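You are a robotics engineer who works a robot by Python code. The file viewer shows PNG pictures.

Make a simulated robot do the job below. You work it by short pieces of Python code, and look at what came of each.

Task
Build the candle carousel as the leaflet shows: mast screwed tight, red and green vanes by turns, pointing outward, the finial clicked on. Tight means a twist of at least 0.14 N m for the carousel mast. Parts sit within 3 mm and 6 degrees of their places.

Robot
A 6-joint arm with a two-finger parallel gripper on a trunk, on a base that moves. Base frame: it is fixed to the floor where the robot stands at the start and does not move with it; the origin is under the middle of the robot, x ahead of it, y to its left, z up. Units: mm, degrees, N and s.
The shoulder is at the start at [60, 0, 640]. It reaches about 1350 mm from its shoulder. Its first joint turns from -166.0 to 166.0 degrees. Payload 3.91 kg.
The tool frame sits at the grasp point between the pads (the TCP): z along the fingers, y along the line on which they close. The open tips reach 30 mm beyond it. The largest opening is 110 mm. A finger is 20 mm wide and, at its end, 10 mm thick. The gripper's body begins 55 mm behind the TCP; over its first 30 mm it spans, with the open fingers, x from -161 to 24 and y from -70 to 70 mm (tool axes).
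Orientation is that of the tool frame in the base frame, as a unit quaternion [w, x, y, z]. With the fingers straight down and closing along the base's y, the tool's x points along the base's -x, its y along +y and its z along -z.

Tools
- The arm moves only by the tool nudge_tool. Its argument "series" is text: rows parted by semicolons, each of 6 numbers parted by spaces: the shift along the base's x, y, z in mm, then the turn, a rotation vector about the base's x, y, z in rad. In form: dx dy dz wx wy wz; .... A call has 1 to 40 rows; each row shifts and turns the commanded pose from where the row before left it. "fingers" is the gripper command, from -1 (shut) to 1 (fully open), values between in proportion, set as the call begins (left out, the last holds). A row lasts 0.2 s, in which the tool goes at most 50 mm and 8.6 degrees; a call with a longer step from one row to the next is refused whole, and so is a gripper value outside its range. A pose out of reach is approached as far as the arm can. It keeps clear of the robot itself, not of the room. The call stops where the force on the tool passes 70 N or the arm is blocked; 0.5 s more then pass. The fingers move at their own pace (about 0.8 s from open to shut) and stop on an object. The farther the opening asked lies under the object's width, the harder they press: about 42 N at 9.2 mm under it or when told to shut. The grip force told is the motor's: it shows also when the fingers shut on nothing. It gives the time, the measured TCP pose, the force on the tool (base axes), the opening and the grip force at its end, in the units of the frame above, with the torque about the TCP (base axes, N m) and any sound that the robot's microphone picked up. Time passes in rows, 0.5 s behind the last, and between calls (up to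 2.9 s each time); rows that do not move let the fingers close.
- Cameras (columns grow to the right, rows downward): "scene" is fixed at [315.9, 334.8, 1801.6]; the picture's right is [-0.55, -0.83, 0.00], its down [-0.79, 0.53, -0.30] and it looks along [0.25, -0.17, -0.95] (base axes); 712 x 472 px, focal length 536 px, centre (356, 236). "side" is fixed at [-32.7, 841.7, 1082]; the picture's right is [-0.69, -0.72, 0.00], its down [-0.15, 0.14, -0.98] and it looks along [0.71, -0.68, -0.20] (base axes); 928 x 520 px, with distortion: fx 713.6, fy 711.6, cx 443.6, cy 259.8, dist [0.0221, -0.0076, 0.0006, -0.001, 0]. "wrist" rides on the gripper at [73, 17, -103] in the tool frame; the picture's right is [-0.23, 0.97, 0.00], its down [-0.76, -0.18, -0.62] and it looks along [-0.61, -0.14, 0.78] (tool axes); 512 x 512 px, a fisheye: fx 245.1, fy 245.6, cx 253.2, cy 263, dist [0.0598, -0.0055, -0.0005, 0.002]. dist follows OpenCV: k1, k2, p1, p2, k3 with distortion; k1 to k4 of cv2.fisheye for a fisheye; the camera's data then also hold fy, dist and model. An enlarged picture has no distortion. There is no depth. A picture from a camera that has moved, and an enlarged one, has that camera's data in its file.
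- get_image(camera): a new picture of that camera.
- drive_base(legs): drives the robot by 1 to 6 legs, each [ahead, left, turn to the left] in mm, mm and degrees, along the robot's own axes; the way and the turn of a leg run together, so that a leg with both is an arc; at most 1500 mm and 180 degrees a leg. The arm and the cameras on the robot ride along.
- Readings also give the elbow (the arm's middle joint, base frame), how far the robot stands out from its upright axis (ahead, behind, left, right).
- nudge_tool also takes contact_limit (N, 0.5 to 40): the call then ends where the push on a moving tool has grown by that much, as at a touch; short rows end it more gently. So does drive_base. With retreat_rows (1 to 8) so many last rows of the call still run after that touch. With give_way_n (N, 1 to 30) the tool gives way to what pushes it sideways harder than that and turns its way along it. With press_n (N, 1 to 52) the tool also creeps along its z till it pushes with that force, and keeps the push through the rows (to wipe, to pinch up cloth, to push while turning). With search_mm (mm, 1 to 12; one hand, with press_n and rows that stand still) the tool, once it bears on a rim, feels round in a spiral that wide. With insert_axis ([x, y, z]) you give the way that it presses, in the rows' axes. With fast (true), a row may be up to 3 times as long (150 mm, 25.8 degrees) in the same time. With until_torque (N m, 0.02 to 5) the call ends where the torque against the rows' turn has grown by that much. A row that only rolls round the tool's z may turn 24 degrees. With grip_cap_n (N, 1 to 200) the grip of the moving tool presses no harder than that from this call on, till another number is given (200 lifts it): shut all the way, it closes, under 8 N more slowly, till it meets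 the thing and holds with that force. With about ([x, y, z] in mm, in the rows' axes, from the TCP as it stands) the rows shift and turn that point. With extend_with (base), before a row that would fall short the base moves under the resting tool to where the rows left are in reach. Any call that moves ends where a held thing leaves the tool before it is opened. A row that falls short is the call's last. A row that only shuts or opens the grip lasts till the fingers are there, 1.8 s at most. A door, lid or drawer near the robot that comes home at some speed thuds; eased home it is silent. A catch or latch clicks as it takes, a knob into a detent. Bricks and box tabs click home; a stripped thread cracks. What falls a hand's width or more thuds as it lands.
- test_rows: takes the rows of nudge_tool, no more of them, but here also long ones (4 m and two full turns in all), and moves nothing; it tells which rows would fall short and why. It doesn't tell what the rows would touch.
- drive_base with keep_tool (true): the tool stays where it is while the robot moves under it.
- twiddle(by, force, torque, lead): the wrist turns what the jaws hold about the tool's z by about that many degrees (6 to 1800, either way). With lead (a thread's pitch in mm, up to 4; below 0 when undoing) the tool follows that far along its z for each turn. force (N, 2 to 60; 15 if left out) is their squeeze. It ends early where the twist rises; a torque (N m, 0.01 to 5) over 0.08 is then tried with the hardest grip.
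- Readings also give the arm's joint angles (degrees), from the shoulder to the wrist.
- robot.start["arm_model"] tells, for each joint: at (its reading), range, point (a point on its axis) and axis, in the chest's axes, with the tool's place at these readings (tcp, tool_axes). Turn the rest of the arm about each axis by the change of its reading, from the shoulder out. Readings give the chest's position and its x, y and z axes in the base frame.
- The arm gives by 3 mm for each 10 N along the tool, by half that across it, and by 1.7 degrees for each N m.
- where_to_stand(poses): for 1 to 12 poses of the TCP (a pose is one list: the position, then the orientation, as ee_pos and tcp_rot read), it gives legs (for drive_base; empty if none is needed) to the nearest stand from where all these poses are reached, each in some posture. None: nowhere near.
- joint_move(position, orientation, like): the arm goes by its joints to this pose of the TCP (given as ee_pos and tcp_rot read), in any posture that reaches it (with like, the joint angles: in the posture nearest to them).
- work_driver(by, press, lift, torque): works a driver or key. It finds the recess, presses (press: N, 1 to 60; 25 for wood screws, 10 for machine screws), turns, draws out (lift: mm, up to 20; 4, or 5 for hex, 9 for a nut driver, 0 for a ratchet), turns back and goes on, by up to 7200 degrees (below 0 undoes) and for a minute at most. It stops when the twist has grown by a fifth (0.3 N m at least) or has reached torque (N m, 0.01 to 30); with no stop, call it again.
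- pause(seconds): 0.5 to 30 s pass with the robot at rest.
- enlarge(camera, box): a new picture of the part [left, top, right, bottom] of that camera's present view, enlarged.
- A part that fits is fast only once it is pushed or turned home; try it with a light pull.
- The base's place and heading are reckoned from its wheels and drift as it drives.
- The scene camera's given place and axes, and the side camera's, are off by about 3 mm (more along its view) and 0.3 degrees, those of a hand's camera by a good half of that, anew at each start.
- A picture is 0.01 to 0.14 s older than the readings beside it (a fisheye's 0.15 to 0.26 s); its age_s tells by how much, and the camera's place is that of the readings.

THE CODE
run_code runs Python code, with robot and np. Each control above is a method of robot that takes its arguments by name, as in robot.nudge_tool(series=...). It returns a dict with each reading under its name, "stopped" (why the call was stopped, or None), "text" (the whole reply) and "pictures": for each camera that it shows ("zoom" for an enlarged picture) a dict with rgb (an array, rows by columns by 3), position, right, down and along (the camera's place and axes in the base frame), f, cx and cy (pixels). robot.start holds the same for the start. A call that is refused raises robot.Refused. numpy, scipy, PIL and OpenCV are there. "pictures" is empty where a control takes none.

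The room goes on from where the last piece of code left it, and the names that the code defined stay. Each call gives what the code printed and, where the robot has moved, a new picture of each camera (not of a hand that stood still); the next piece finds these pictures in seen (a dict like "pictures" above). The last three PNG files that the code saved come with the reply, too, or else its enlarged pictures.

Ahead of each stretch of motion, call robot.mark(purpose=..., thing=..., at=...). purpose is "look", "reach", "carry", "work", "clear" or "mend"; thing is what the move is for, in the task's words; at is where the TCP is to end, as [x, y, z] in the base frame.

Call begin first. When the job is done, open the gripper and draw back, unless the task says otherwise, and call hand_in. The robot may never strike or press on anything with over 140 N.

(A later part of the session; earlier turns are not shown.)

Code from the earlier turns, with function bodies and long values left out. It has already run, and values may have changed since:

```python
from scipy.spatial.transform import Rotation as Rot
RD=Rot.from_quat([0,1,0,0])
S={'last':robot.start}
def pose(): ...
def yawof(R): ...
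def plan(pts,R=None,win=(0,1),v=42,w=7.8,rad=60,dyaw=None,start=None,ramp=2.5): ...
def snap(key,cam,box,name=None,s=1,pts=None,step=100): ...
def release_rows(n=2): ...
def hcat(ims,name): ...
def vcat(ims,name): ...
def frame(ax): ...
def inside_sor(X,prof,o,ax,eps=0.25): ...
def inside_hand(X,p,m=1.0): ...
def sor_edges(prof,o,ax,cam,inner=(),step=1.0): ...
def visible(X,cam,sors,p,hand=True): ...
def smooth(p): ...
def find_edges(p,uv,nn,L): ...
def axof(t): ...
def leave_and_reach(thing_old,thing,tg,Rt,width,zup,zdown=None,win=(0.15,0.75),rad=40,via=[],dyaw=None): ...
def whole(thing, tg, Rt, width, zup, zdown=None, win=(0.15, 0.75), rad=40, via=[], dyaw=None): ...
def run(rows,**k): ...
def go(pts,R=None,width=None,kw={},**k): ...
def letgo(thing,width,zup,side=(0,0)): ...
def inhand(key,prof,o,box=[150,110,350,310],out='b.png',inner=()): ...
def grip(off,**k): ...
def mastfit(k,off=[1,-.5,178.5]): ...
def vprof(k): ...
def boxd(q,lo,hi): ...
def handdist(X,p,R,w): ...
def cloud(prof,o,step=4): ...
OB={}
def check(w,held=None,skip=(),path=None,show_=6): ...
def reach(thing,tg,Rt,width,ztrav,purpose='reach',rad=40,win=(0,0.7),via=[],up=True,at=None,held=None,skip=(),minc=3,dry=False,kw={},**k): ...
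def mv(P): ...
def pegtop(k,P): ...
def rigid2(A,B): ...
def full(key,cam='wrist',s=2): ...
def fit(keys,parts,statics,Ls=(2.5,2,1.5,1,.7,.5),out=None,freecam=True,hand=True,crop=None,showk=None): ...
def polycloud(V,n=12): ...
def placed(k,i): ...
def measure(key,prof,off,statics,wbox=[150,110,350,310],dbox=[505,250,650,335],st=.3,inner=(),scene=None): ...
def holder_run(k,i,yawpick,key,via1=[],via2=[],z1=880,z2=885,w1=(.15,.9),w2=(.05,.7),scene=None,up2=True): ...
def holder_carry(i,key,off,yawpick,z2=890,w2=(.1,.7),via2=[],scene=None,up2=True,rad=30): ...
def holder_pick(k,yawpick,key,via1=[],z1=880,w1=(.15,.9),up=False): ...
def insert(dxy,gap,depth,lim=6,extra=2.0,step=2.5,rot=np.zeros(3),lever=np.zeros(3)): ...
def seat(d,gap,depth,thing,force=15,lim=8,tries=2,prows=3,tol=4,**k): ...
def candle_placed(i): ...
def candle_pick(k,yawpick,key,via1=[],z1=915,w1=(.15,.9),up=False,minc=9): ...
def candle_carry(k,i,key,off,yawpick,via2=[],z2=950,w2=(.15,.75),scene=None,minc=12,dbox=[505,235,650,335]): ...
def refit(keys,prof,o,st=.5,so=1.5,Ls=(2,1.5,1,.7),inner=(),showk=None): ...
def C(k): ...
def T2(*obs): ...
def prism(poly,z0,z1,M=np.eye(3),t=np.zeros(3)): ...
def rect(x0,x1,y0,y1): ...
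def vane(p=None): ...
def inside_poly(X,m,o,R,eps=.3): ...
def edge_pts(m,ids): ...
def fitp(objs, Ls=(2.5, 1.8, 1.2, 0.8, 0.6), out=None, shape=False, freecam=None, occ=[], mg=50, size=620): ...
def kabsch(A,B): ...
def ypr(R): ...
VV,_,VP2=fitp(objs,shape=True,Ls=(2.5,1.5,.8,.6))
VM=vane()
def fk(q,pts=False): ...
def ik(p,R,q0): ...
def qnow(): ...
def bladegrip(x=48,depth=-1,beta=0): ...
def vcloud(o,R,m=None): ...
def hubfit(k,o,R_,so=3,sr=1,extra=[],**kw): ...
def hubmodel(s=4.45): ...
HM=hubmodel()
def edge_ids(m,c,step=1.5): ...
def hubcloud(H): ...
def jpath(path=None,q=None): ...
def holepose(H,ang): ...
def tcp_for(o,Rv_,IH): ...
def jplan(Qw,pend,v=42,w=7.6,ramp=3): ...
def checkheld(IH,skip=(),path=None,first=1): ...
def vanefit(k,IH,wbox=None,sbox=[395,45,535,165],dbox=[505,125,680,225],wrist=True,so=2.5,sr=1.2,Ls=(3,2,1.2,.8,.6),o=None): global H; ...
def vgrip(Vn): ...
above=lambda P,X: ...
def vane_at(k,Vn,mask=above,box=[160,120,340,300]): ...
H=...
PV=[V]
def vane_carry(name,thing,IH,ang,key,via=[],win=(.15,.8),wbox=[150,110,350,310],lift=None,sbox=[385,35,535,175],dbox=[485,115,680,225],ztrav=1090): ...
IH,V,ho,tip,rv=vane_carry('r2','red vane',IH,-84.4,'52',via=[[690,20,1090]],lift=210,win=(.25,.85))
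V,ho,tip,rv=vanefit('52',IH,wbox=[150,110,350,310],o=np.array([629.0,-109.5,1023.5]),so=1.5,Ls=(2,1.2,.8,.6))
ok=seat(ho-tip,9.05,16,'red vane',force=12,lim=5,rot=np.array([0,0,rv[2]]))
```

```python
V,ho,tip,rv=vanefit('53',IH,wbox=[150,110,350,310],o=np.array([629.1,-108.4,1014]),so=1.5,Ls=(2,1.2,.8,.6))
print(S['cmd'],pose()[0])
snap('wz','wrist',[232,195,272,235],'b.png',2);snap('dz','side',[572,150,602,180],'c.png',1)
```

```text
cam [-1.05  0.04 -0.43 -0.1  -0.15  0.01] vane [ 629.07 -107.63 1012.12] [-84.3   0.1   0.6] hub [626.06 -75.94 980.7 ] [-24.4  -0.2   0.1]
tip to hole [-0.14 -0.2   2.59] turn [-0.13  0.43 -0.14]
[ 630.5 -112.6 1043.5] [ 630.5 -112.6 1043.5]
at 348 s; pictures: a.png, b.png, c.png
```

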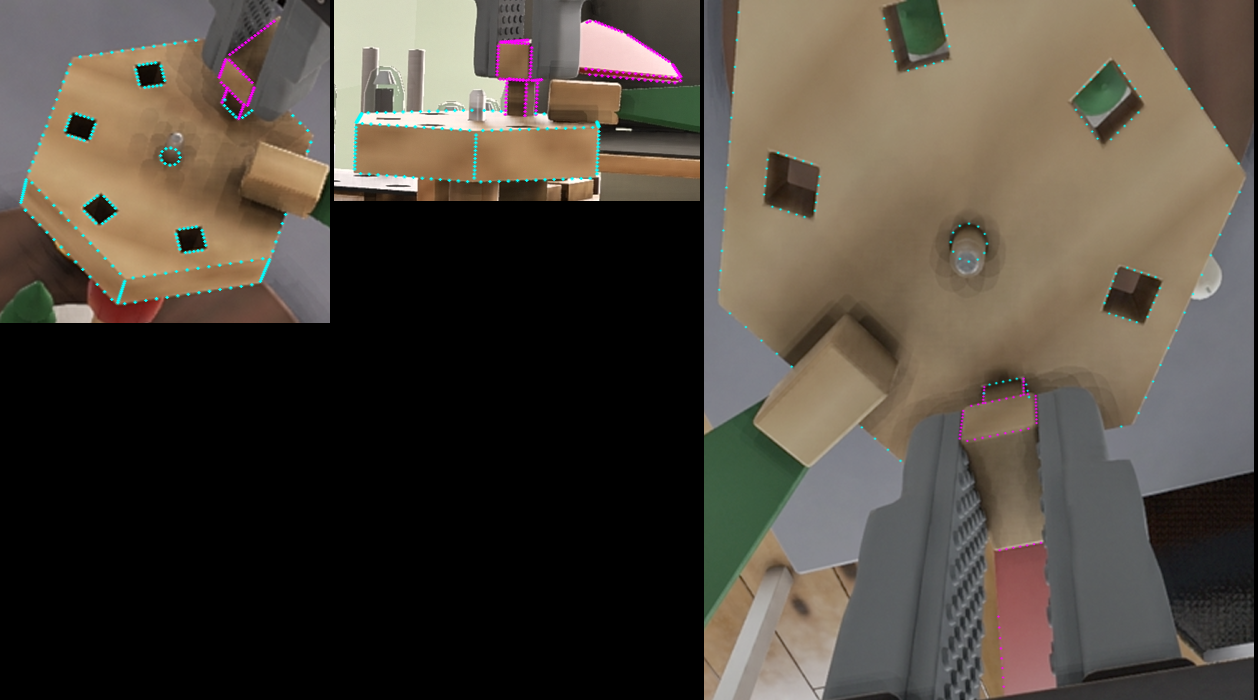

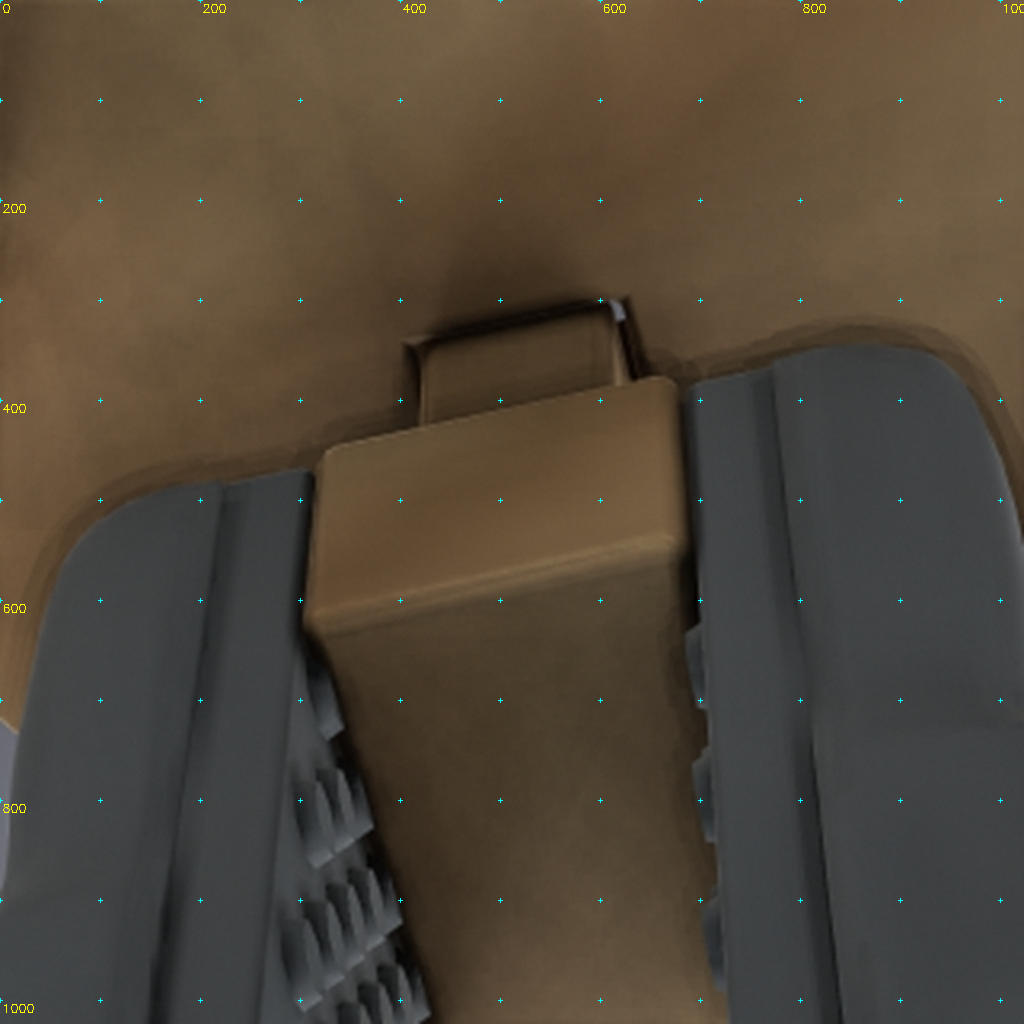

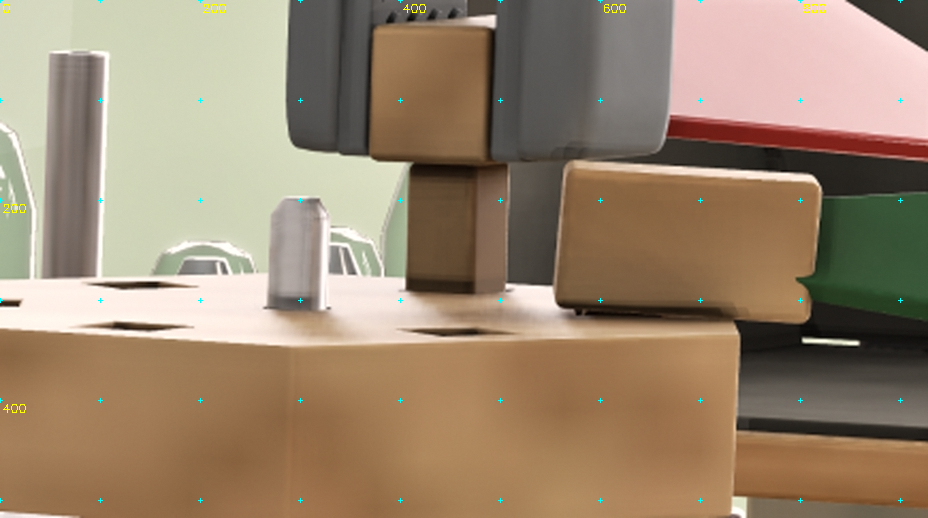

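```python
robot.mark(purpose='carry',thing='red vane',at=(pose()[0]+[0,-.3,-13.4]).tolist())
ok=seat([0,-.3],0,13.4,'red vane',force=12,lim=6)
print(ok,pose()[0])
snap('dz','side',[572,150,602,180],'c.png',1)
```

```text
t 349.6 pos [630.7, -112.3, 1029.3] yaw -84.2 z-axis [-0.007, 0.004, -1.0] F [-0.1, -0.1, 3.1] T [0.01, -0.01, -0.02] w 12.8 gf 42.1 stop None
    joints allow a turn about the tool's z of: [100.0, -240.0]
    meas-cmd [0.2 0.6 1.2]
sank 14.200000000000045 of 13.4
t 350.4 pos [630.6, -112.3, 1029.0] yaw -84.3 z-axis [-0.002, 0.007, -1.0] F [0.8, -1.9, 9.6] T [0.1, 0.01, -0.01] w 12.8 gf 42.1 stop None
    mean force: [0.31, -0.99, 7.65] | joints allow a turn about the tool's z of: [100.0, -240.0]
sank 14.5
True [ 630.6 -112.3 1029. ]
at 350 s; pictures: scene, wrist, side, c.png
```

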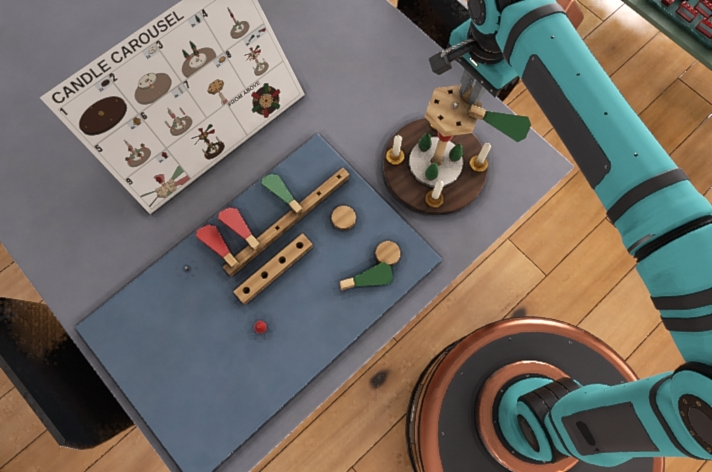

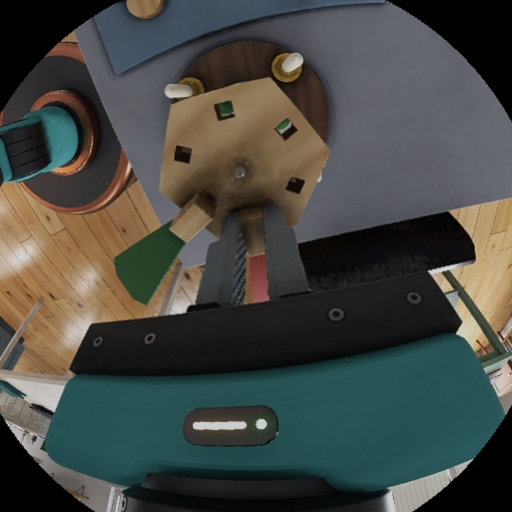

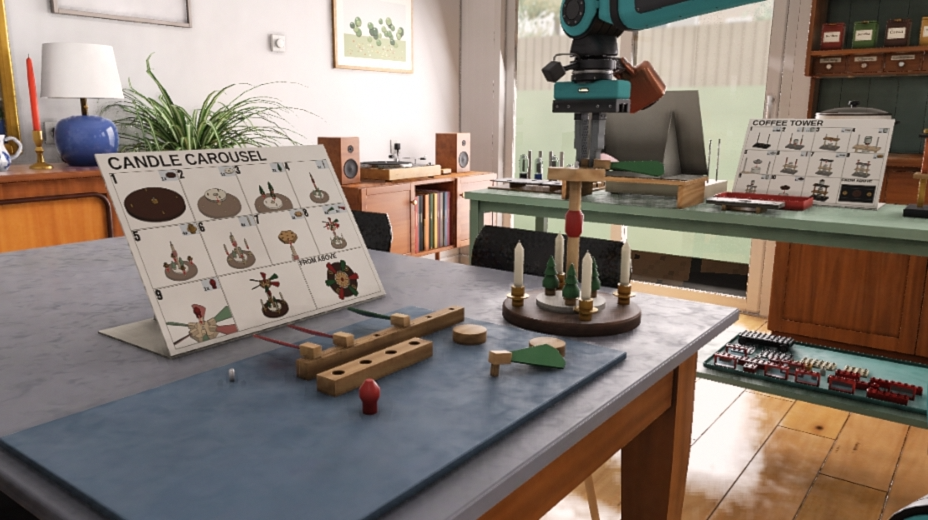

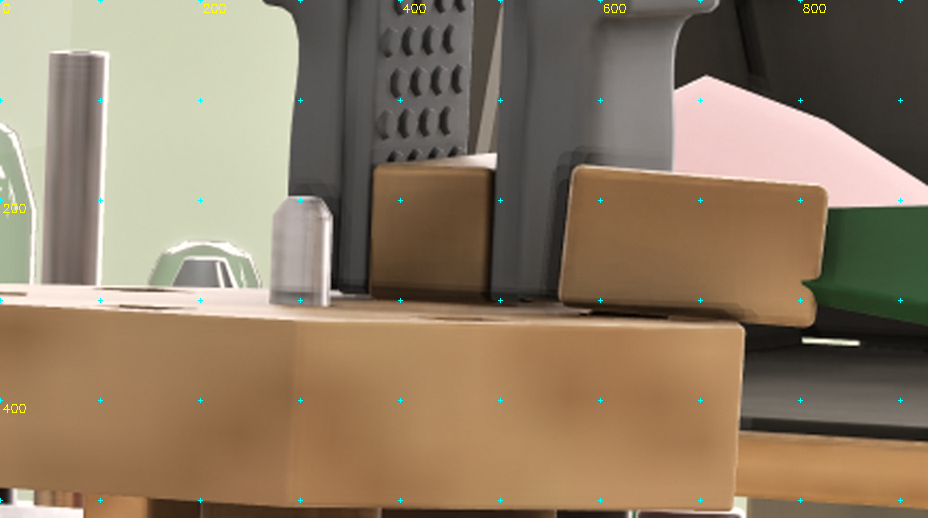

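```python
r=letgo('red vane',24,1085)
snap('s54','scene',[385,35,535,175],None,1.5);snap('d54','side',[505,125,705,225],None,1);snap('w54','wrist',[120,90,350,320],None,2)
ho,hR=holepose(H,-84.4)
keys=['s54','d54','w54']
(V1,V0,Hn),dpc,_=fitp([dict(m=VM,o=ho,R=hR,keys=keys,so=1,sr=3),dict(m=VM,o=PV[0][0],R=PV[0][1],keys=keys,so=1,sr=3),dict(m=HM,o=H[0],R=H[1],keys=keys,so=.7,sr=np.array([1.5,1.5,2]))],freecam=(1.5,.3),out='a.png',Ls=(3,2,1.2,.8,.6),size=700,mg=20)
print(dpc);print(V1[0],ypr(V1[1]));print(V0[0],ypr(V0[1]));print(Hn[0],ypr(Hn[1]))
snap('dz','side',[545,145,635,195],'c.png',1)
```

```text
t 351.8 pos [629.3, -112.2, 1081.7] yaw -84.4 z-axis [0.003, 0.003, -1.0] F [-0.2, -0.3, -0.5] T [0.01, 0.03, -0.03] w 23.8 gf 0.1 stop None
    joints allow a turn about the tool's z of: [90.0, -240.0]
    meas-cmd [-1.3  0.1 -3.3]
[-1.07  0.77 -6.72 -0.03 -0.04 -0.03]
[ 629.67 -109.18  998.61] [-84.4   4.4   1.9]
[600.06 -95.89 998.91] [-144.3    4.4   -0.1]
[626.31 -76.18 980.94] [-24.2  -0.    1.9]
at 352 s; pictures: scene, wrist, side, a.png, c.png
```

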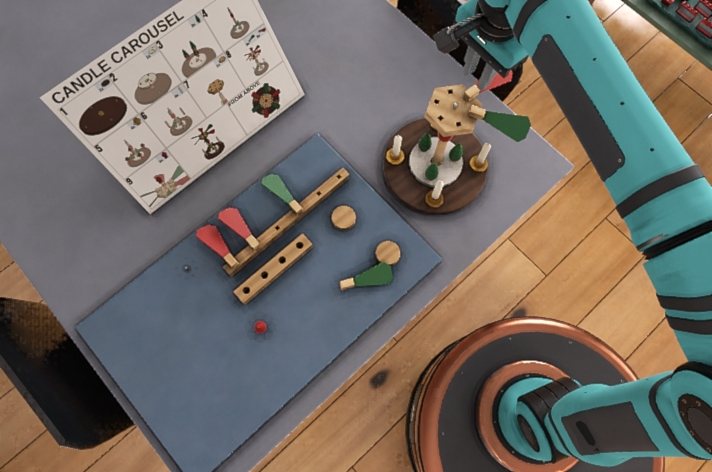

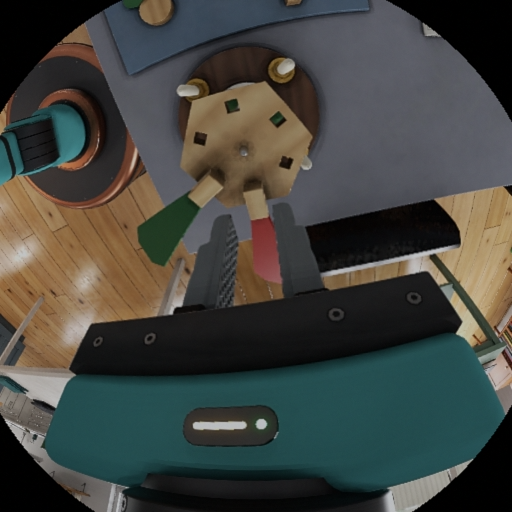

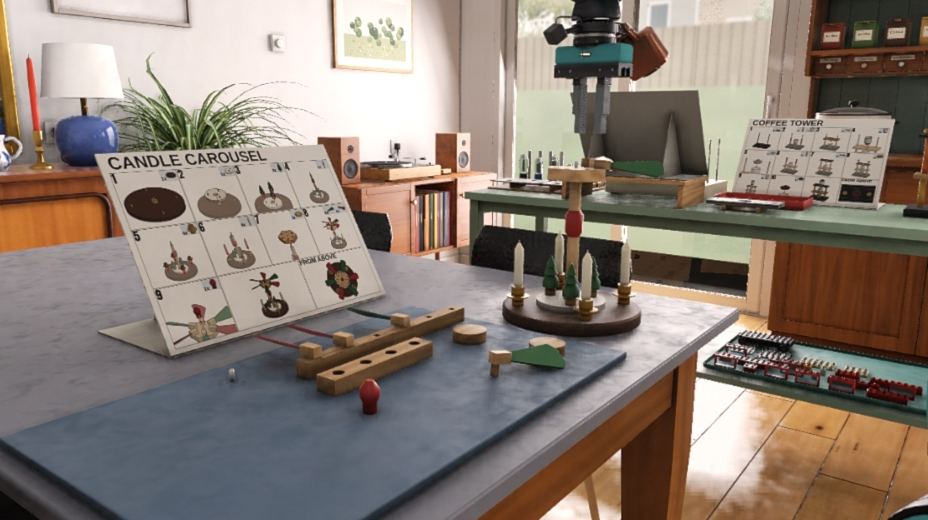

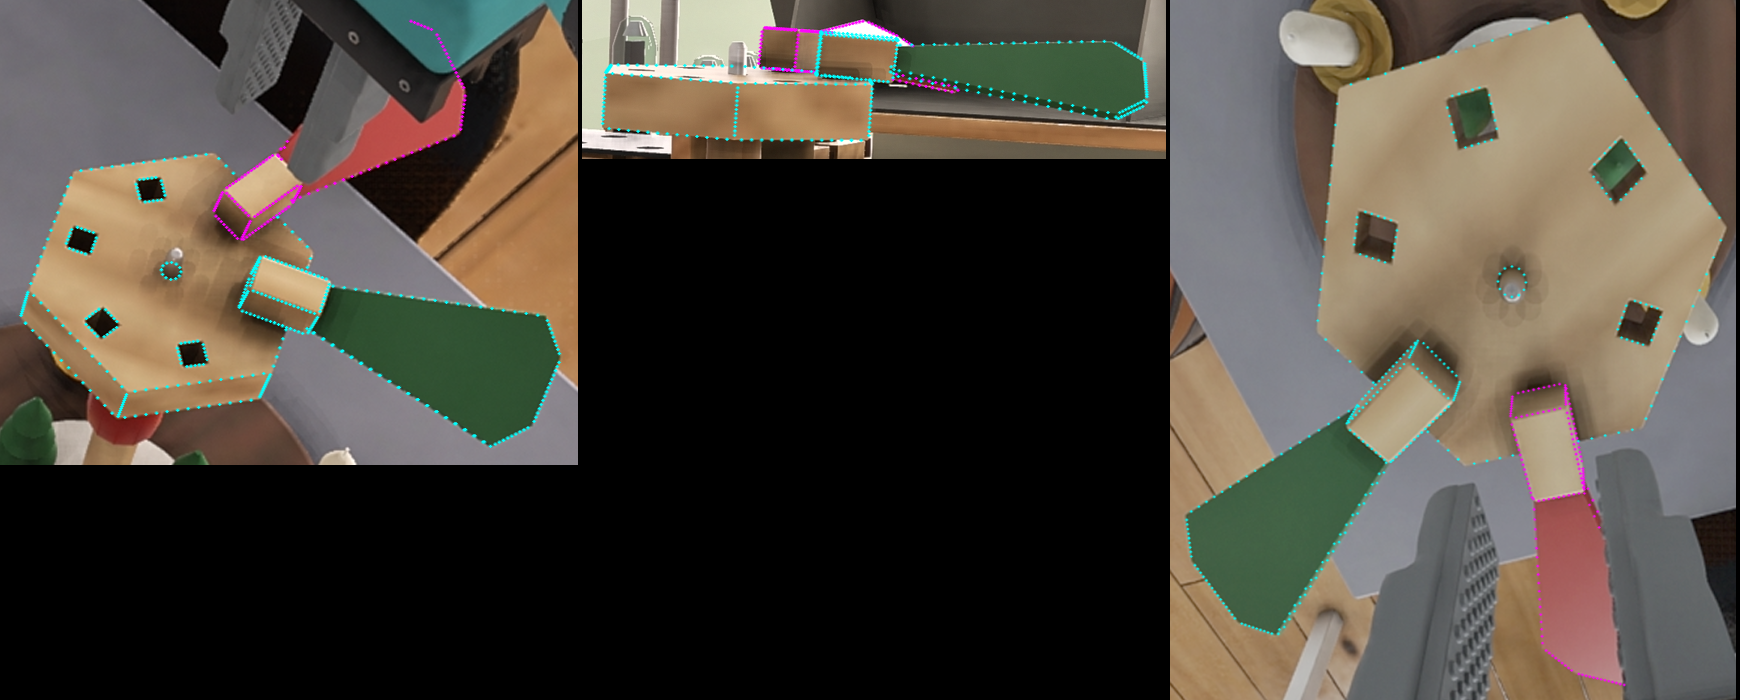

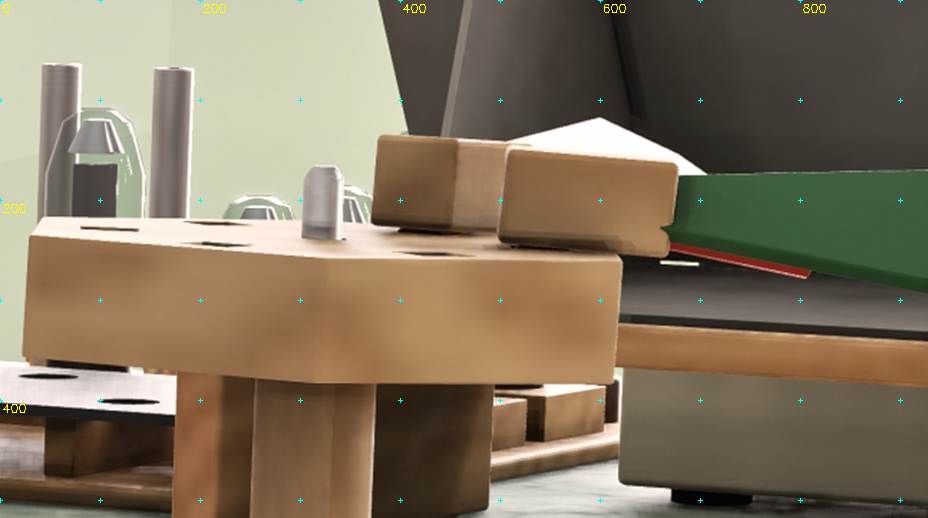

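```python
H=Hn;PV[0]=V0;PV.append(V1);OB['P0']=vcloud(*V0);OB['P1']=vcloud(*V1)
print(list(OB))
tg,Rt=vgrip(VV[4]);print(tg,yawof(Rt))
rows=reach('green vane',tg,Rt,34,1085,skip=('gr','rack','table','mat'),dry=True,win=(0.05,.75));print(len(rows))
```

```text
['mast', 'g0', 'g1', 'g2', 'fin', 'v2', 'H3', 'H0', 'H1', 'H2', 'C2', 'C1', 'C0', 'C3', 'r0', 'r1', 'gr', 'rack', 'crack', 'puck', 'pin', 'hub', 'mat', 'leaflet', 'table', 'P0', 'P1']
[699.08 222.48 825.83] 8.264173068457067
clearance: crack/finger 39@18, P0/finger 41@1, P1/finger 42@1, mast/finger 45@2, hub/finger 55@0, r1/finger 74@18 rows 19
19
at 352 s; pictures: none, as the robot has not moved
```

```python
r=reach('green vane',tg+[0,0,1],Rt,34,1085,skip=('gr','rack','table','mat'),win=(0.05,.75),at=tg)
IH=vane_at('55',VV[4])
```

```text
clearance: crack/finger 39@18, P0/finger 41@1, P1/finger 42@1, mast/finger 45@2, hub/finger 55@0, r1/finger 74@18 rows 19
t 356.8 pos [699.4, 222.2, 824.7] yaw 8.3 z-axis [-0.034, 0.006, -0.999] F [0.2, 0.0, -0.1] T [0.01, 0.0, -0.02] w 33.7 gf 0.1 stop None
    joints allow a turn about the tool's z of: [160.0, -180.0]
    meas-cmd [ 0.32 -0.28 -1.13]
[-0.71  2.02 -0.47  0.09  0.03  0.11] in tool [ 5.36 -1.72 31.68] [-0.06 -0.09  0.09]
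at 357 s; pictures: scene, wrist, side, b.png
```

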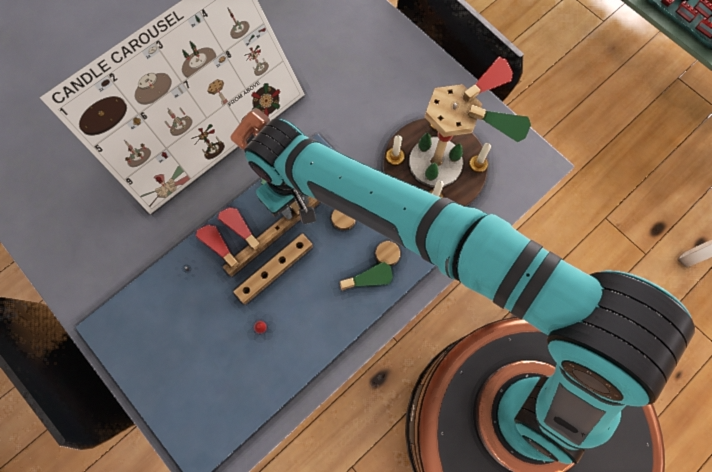

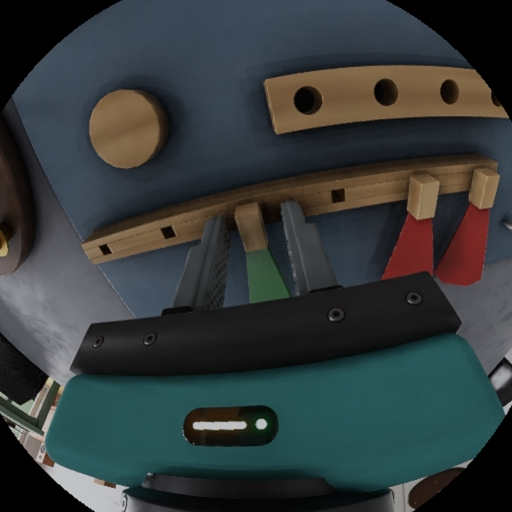

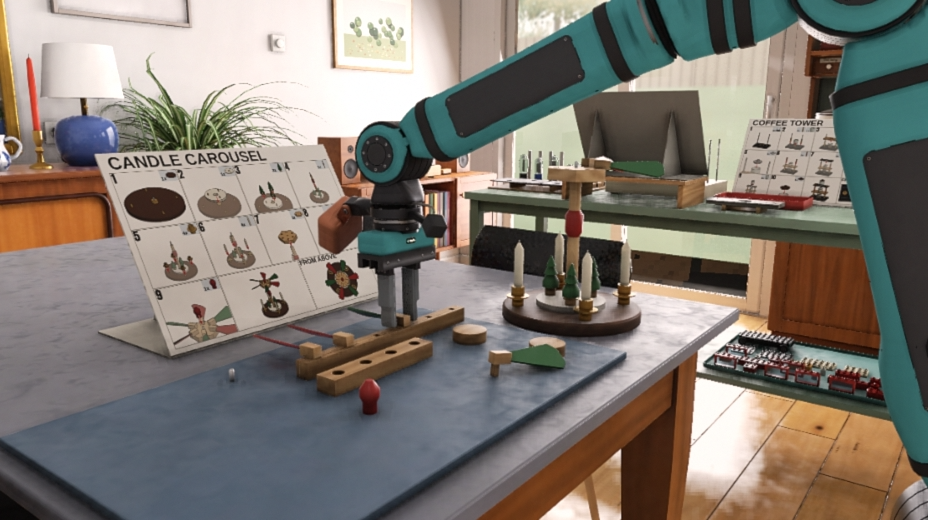

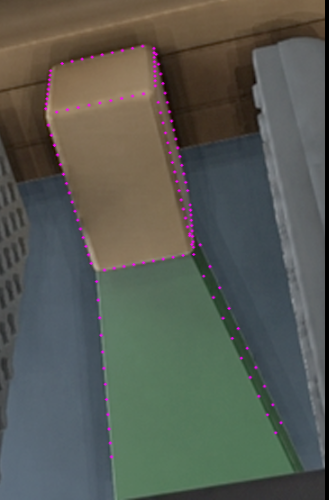

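```python
IH,V,ho,tip,rv=vane_carry('gr','green vane',IH,95.8,'56',win=(.15,.8))
```

```text
t 357.5 pos [701.0, 219.6, 826.8] yaw 8.3 z-axis [-0.034, 0.006, -0.999] F [0.1, 0.2, 0.2] T [-0.03, 0.0, 0.0] w 33.7 gf 0.1 stop None
    joints allow a turn about the tool's z of: [160.0, -180.0]
    meas-cmd [ 1.35 -1.08 -0.62]
t 358.0 pos [700.8, 219.3, 826.8] yaw 8.3 z-axis [-0.034, 0.006, -0.999] F [-0.5, 0.9, 0.4] T [0.0, 0.05, 0.01] w 13.0 gf 41.9 stop None
    mean force: [0.13, 1.26, -0.16] | joints allow a turn about the tool's z of: [160.0, -180.0]
    meas-cmd [ 0.61 -0.95 -0.62]
clearance: hub/finger 26@17, mast/finger 30@17, P0/finger 38@17, crack/finger 42@0, P1/finger 56@17, r1/finger 87@0 rows 18
held: hub 7@17, mast 25@17, P0 39@17, crack 51@2, P1 53@17, r1 90@2
t 362.7 pos [619.6, -40.5, 1053.0] yaw 95.7 z-axis [-0.004, 0.001, -1.0] F [-0.1, -0.5, 0.1] T [-0.02, -0.01, 0.01] w 12.9 gf 42.3 stop None
    joints allow a turn about the tool's z of: [270.0, -70.0]
    meas-cmd [-2.65 -1.13 -1.63]
cam [ 0.79 -0.81 -0.62 -0.05 -0.25  0.13] vane [ 620.17  -45.54 1018.36] [95.6 -1.7  1.5] hub [626.22 -76.19 980.91] [-24.1  -0.    2. ]
tip to hole [ 2.92  0.16 -2.53] turn [ 0.24 -2.49  0.31]
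at 363 s; pictures: scene, wrist, side, a.png
```

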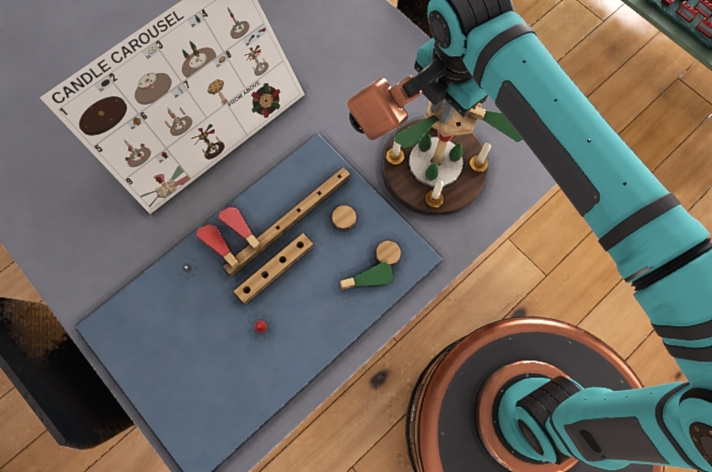

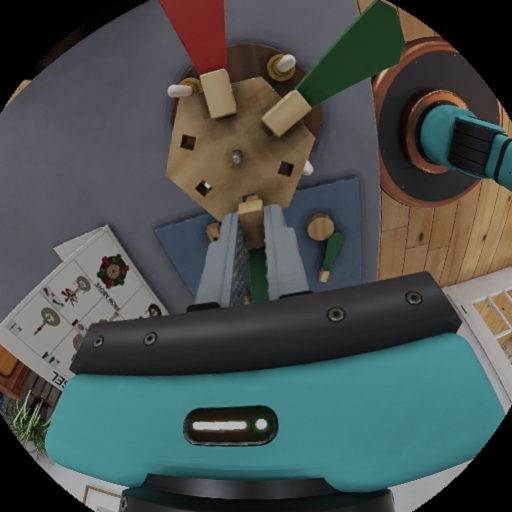

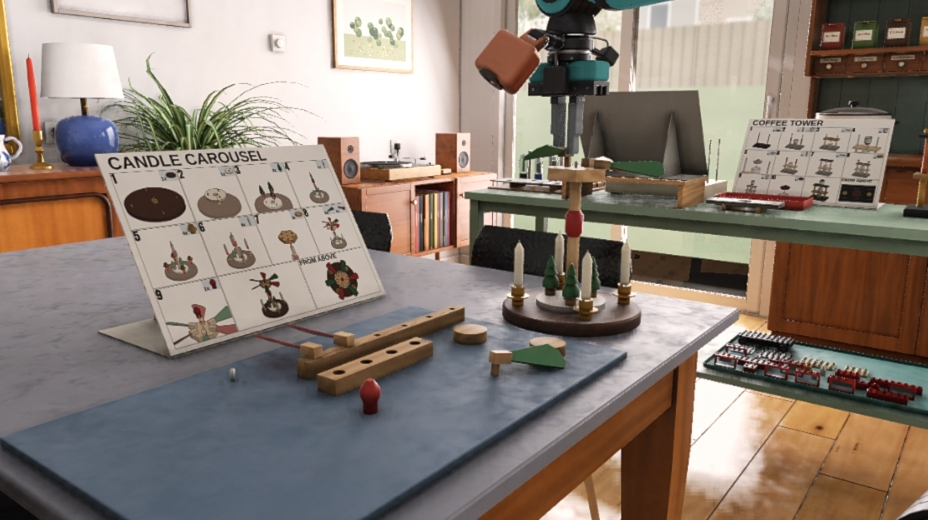

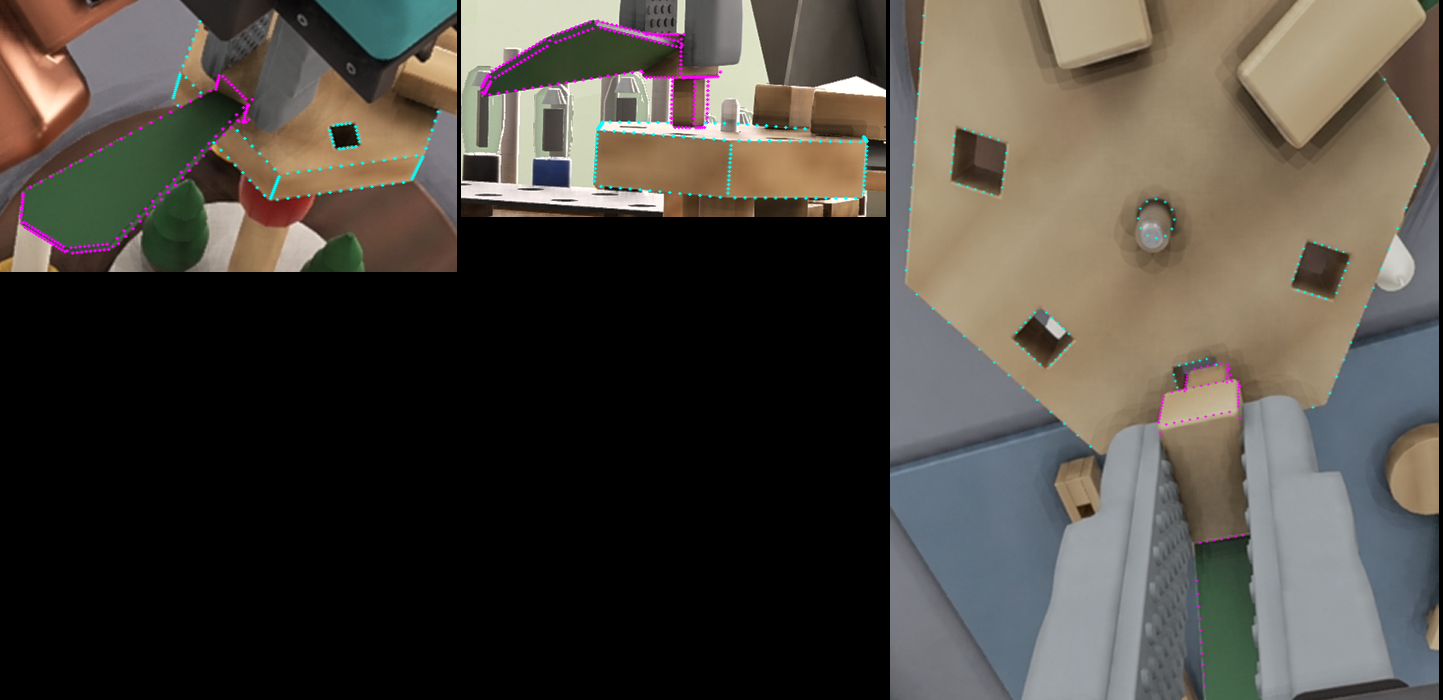

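```python
tcp=pose()[0];robot.mark(purpose='carry',thing='green vane',at=(tcp+[2.9,.2,-18.5]).tolist())
ok=seat(ho-tip,2.53,16,'green vane',force=8,lim=6,prows=2,rot=np.radians([0,-1.5,.3]),lever=tip-tcp)
print(ok,pose()[0])
snap('dz','side',[535,140,625,190],'c.png',1);snap('wz','wrist',[222,185,282,245],'b.png',1.3)
```

```text
t 365.3 pos [621.6, -40.2, 1033.2] yaw 96.2 z-axis [0.028, -0.001, -1.0] F [-0.4, -1.0, 1.4] T [-0.1, 0.01, 0.0] w 12.9 gf 41.3 stop None
    joints allow a turn about the tool's z of: [270.0, -70.0]
    meas-cmd [-1.16 -0.54 -0.68]
sank 19.799999999999955 of 18.53
t 366.1 pos [621.9, -40.3, 1032.9] yaw 96.2 z-axis [0.029, -0.004, -1.0] F [-0.5, 0.7, 7.2] T [-0.13, 0.04, -0.03] w 12.9 gf 42.2 stop None
    mean force: [0.06, 0.11, 5.19] | joints allow a turn about the tool's z of: [270.0, -70.0]
sank 20.09999999999991
True [ 621.9  -40.3 1032.9]
at 366 s; pictures: scene, wrist, side, c.png, b.png
```

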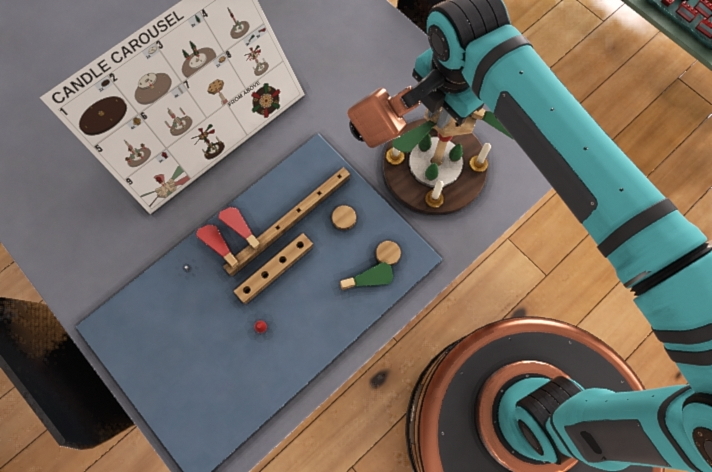

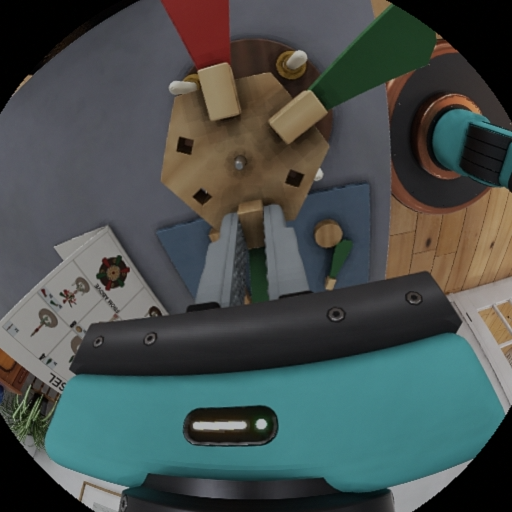

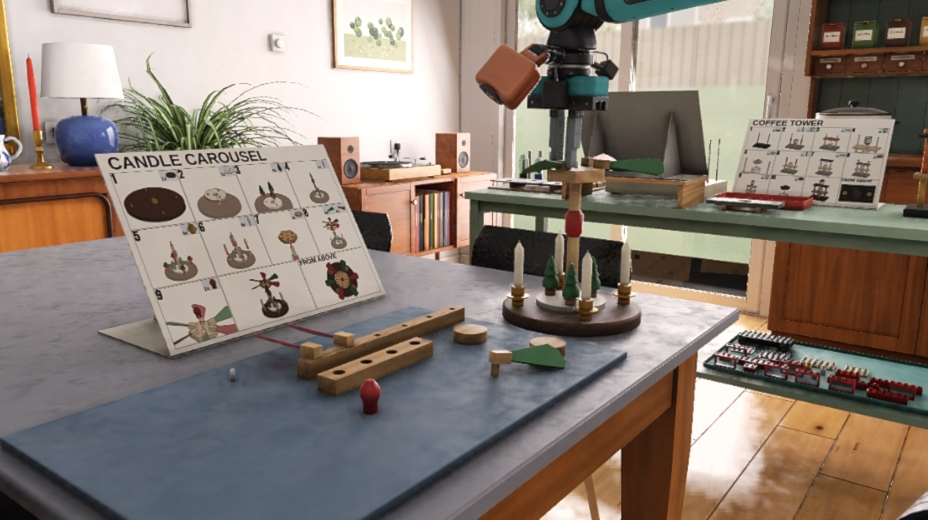

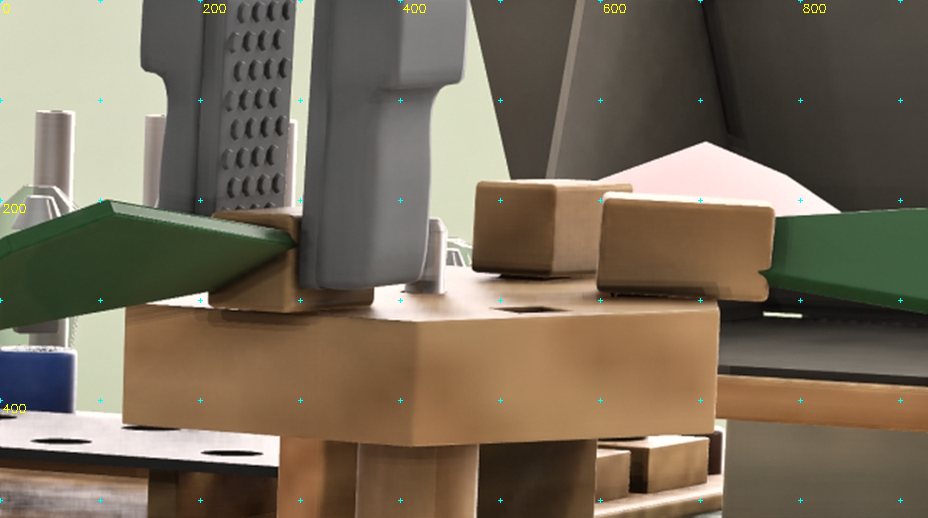

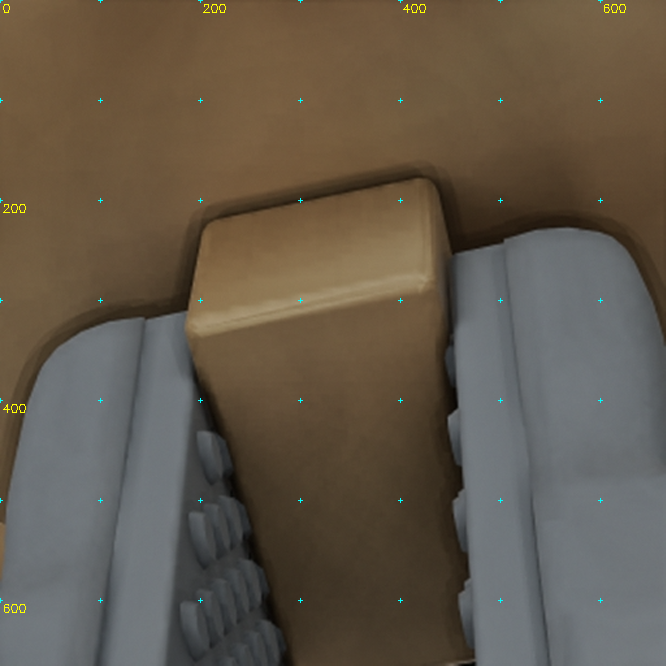

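```python
r=letgo('green vane',24,1080)
ho,hR=holepose(H,95.9);Vn=(ho,Rot.from_euler('ZY',[ypr(hR)[0],2.8],degrees=True));PV.append(Vn);OB['P2']=vcloud(*Vn)
tg,Rt=vgrip(VV[3])
r=reach('red vane',tg+[-.3,-1,2],Rt,34,1085,skip=('r1','rack','table','mat'),win=(0.05,.75),at=tg)
IH=vane_at('57',VV[3])
def rotorfit(k,sbox=[365,35,545,175],dbox=[495,125,705,225],wbox=None,so=1.2,Ls=(3,2,1.2,.8,.6),sr=3):
    global H
    snap('s'+k,'scene',sbox,None,1.5);snap('d'+k,'side',dbox,None,1);keys=['s'+k,'d'+k]
    if wbox: snap('w'+k,'wrist',wbox,None,2);keys.append('w'+k)
    O,dpc,_=fitp([dict(m=HM,o=H[0],R=H[1],keys=keys,so=.7,sr=np.array([1.5,1.5,3]))]+[dict(m=VM,o=v[0],R=v[1],keys=keys,so=so,sr=sr) for v in PV],freecam=(1.5,.3) if wbox else None,out='a.png',Ls=Ls,size=800,mg=20)
    H=O[0];print('hub',H[0],ypr(H[1]))
    for i,v in enumerate(O[1:]):
        PV[i]=v;OB['P%d'%i]=vcloud(*v);ho,hR=holepose(H,ypr(v[1])[0]);print(i,v[0],ypr(v[1]),'rel',hR.inv().apply(v[0]-ho),ypr(hR.inv()*v[1]))
rotorfit('57')
```

```text
t 367.5 pos [622.6, -40.0, 1077.9] yaw 96.1 z-axis [0.027, -0.003, -1.0] F [0.2, 0.0, 0.8] T [0.02, 0.02, 0.01] w 24.1 gf 0.0 stop None
    joints allow a turn about the tool's z of: [270.0, -70.0]
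    meas-cmd [ 0.7  0.3 -2.1]
clearance: r0/finger 21@18, P2/finger 37@0, crack/finger 39@18, P0/finger 50@0, mast/finger 50@0, hub/finger 50@0 rows 19
t 372.6 pos [683.9, 330.6, 827.2] yaw 8.2 z-axis [-0.033, 0.012, -0.999] F [0.1, -0.2, -0.5] T [-0.05, 0.02, 0.02] w 34.3 gf 0.0 stop None
    joints allow a turn about the tool's z of: [150.0, -190.0]
    meas-cmd [1.53 0.24 0.17]
[-0.64  3.36 -0.28  0.13  0.03  0.12] in tool [ 6.5  -2.64 34.17] [0.26 0.1  0.14]
hub [626.52 -76.37 980.68] [-24.7  -0.2   0.3]
0 [600.56 -95.63 998.65] [-145.6    2.1    0.9] rel [0.19 0.74 0.2 ] [-0.9  1.7  0.8]
1 [ 629.75 -109.13  999.16] [-84.6   2.5   1.7] rel [0.87 0.32 0.58] [0.1 2.4 1.3]
2 [623.49 -44.47 999.59] [94.9  2.6 -0.3] rel [ 0.1  -0.05  0.81] [-0.3  2.8  0.1]
at 373 s; pictures: scene, wrist, side, b.png, a.png
```

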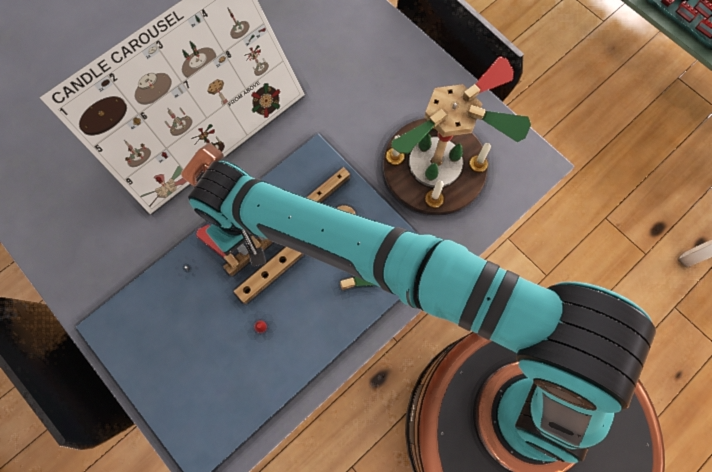

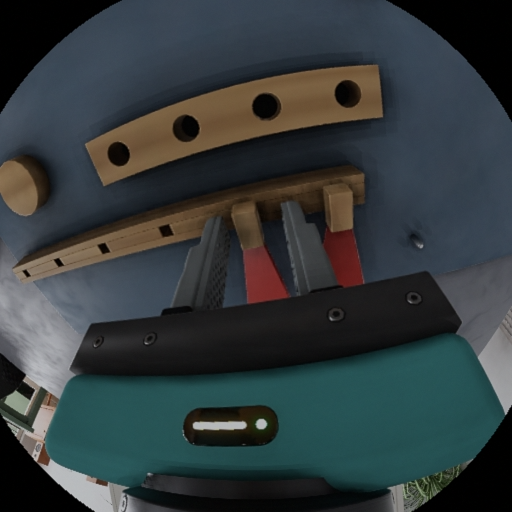

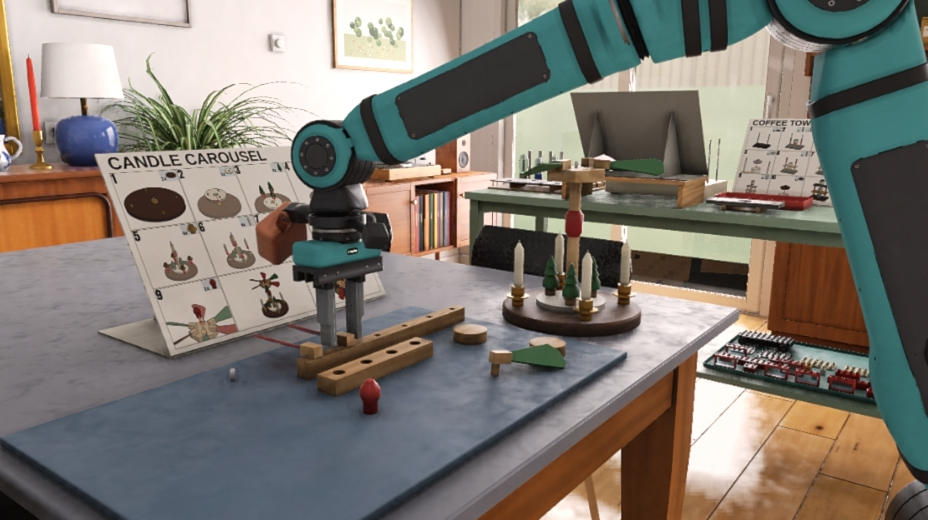

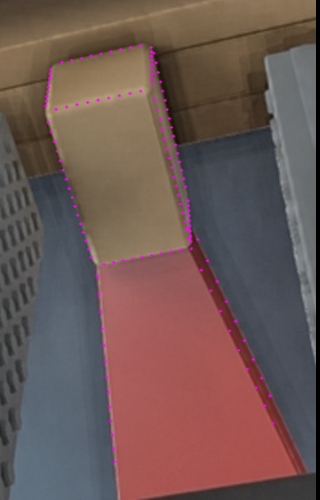

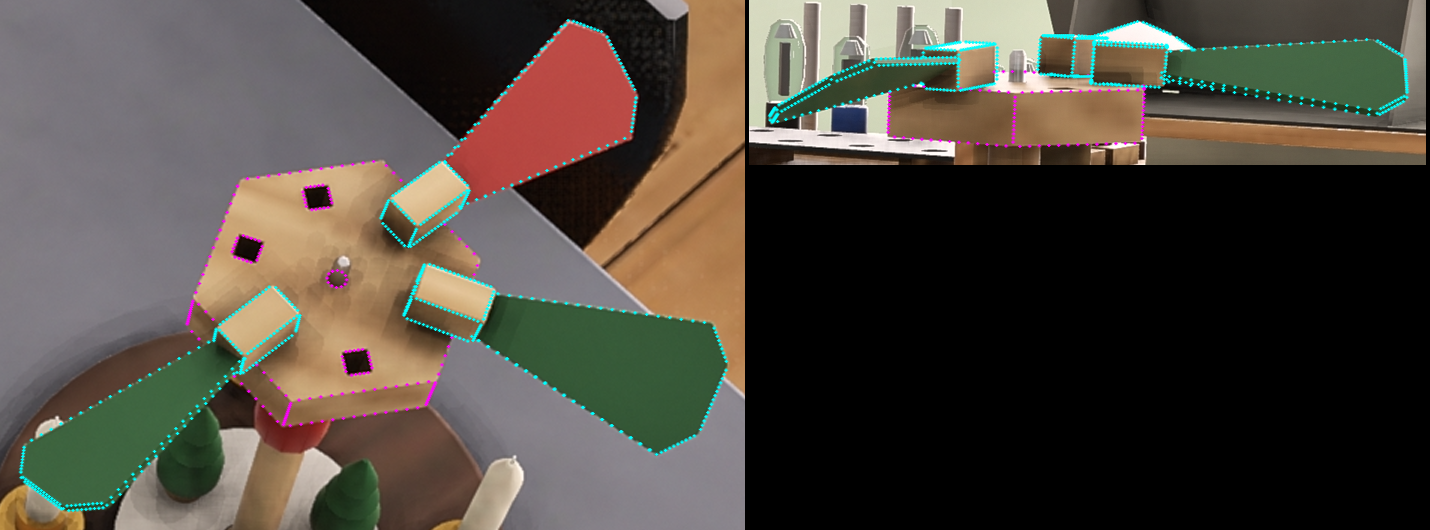

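```python
IH,V,ho,tip,rv=vane_carry('r1','red vane',IH,35.3,'58',win=(.15,.8),sbox=[375,25,525,175])
```

```text
t 373.1 pos [682.1, 329.3, 828.0] yaw 8.2 z-axis [-0.033, 0.012, -0.999] F [-0.4, -0.2, -0.4] T [0.07, 0.0, -0.02] w 34.3 gf 0.1 stop None
    joints allow a turn about the tool's z of: [150.0, -190.0]
    meas-cmd [-0.25  1.58  1.85]
t 373.7 pos [682.5, 329.2, 828.0] yaw 8.2 z-axis [-0.035, 0.01, -0.999] F [-0.3, 0.2, -0.2] T [0.02, 0.06, -0.02] w 12.6 gf 41.6 stop None
    mean force: [-0.03, -0.37, -0.24] | joints allow a turn about the tool's z of: [150.0, -190.0]
    meas-cmd [0.25 0.85 1.53]
clearance: P2/finger 13@16, hub/finger 25@16, mast/finger 29@16, r0/finger 33@0, P1/finger 38@16, crack/finger 38@0 rows 17
held: hub 6@16, P2 15@16, mast 24@16, P1 39@16, crack 43@2, r0 47@2
t 378.1 pos [656.1, -55.5, 1054.3] yaw 35.4 z-axis [0.004, 0.001, -1.0] F [-0.9, 0.5, -0.2] T [0.0, 0.01, -0.03] w 12.6 gf 42.6 stop None
    joints allow a turn about the tool's z of: [210.0, -130.0]
    meas-cmd [-0.87 -0.7   0.58]
cam [-0.16  0.06 -0.77  0.05 -0.04 -0.14] vane [ 651.61  -57.99 1019.58] [35.4 -0.7 -0.3] hub [626.41 -76.56 980.65] [-25.2  -0.2   0.2]
tip to hole [ 0.78 -0.39 -4.78] turn [-0.07  0.54 -0.54]
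at 378 s; pictures: scene, wrist, side, a.png
```

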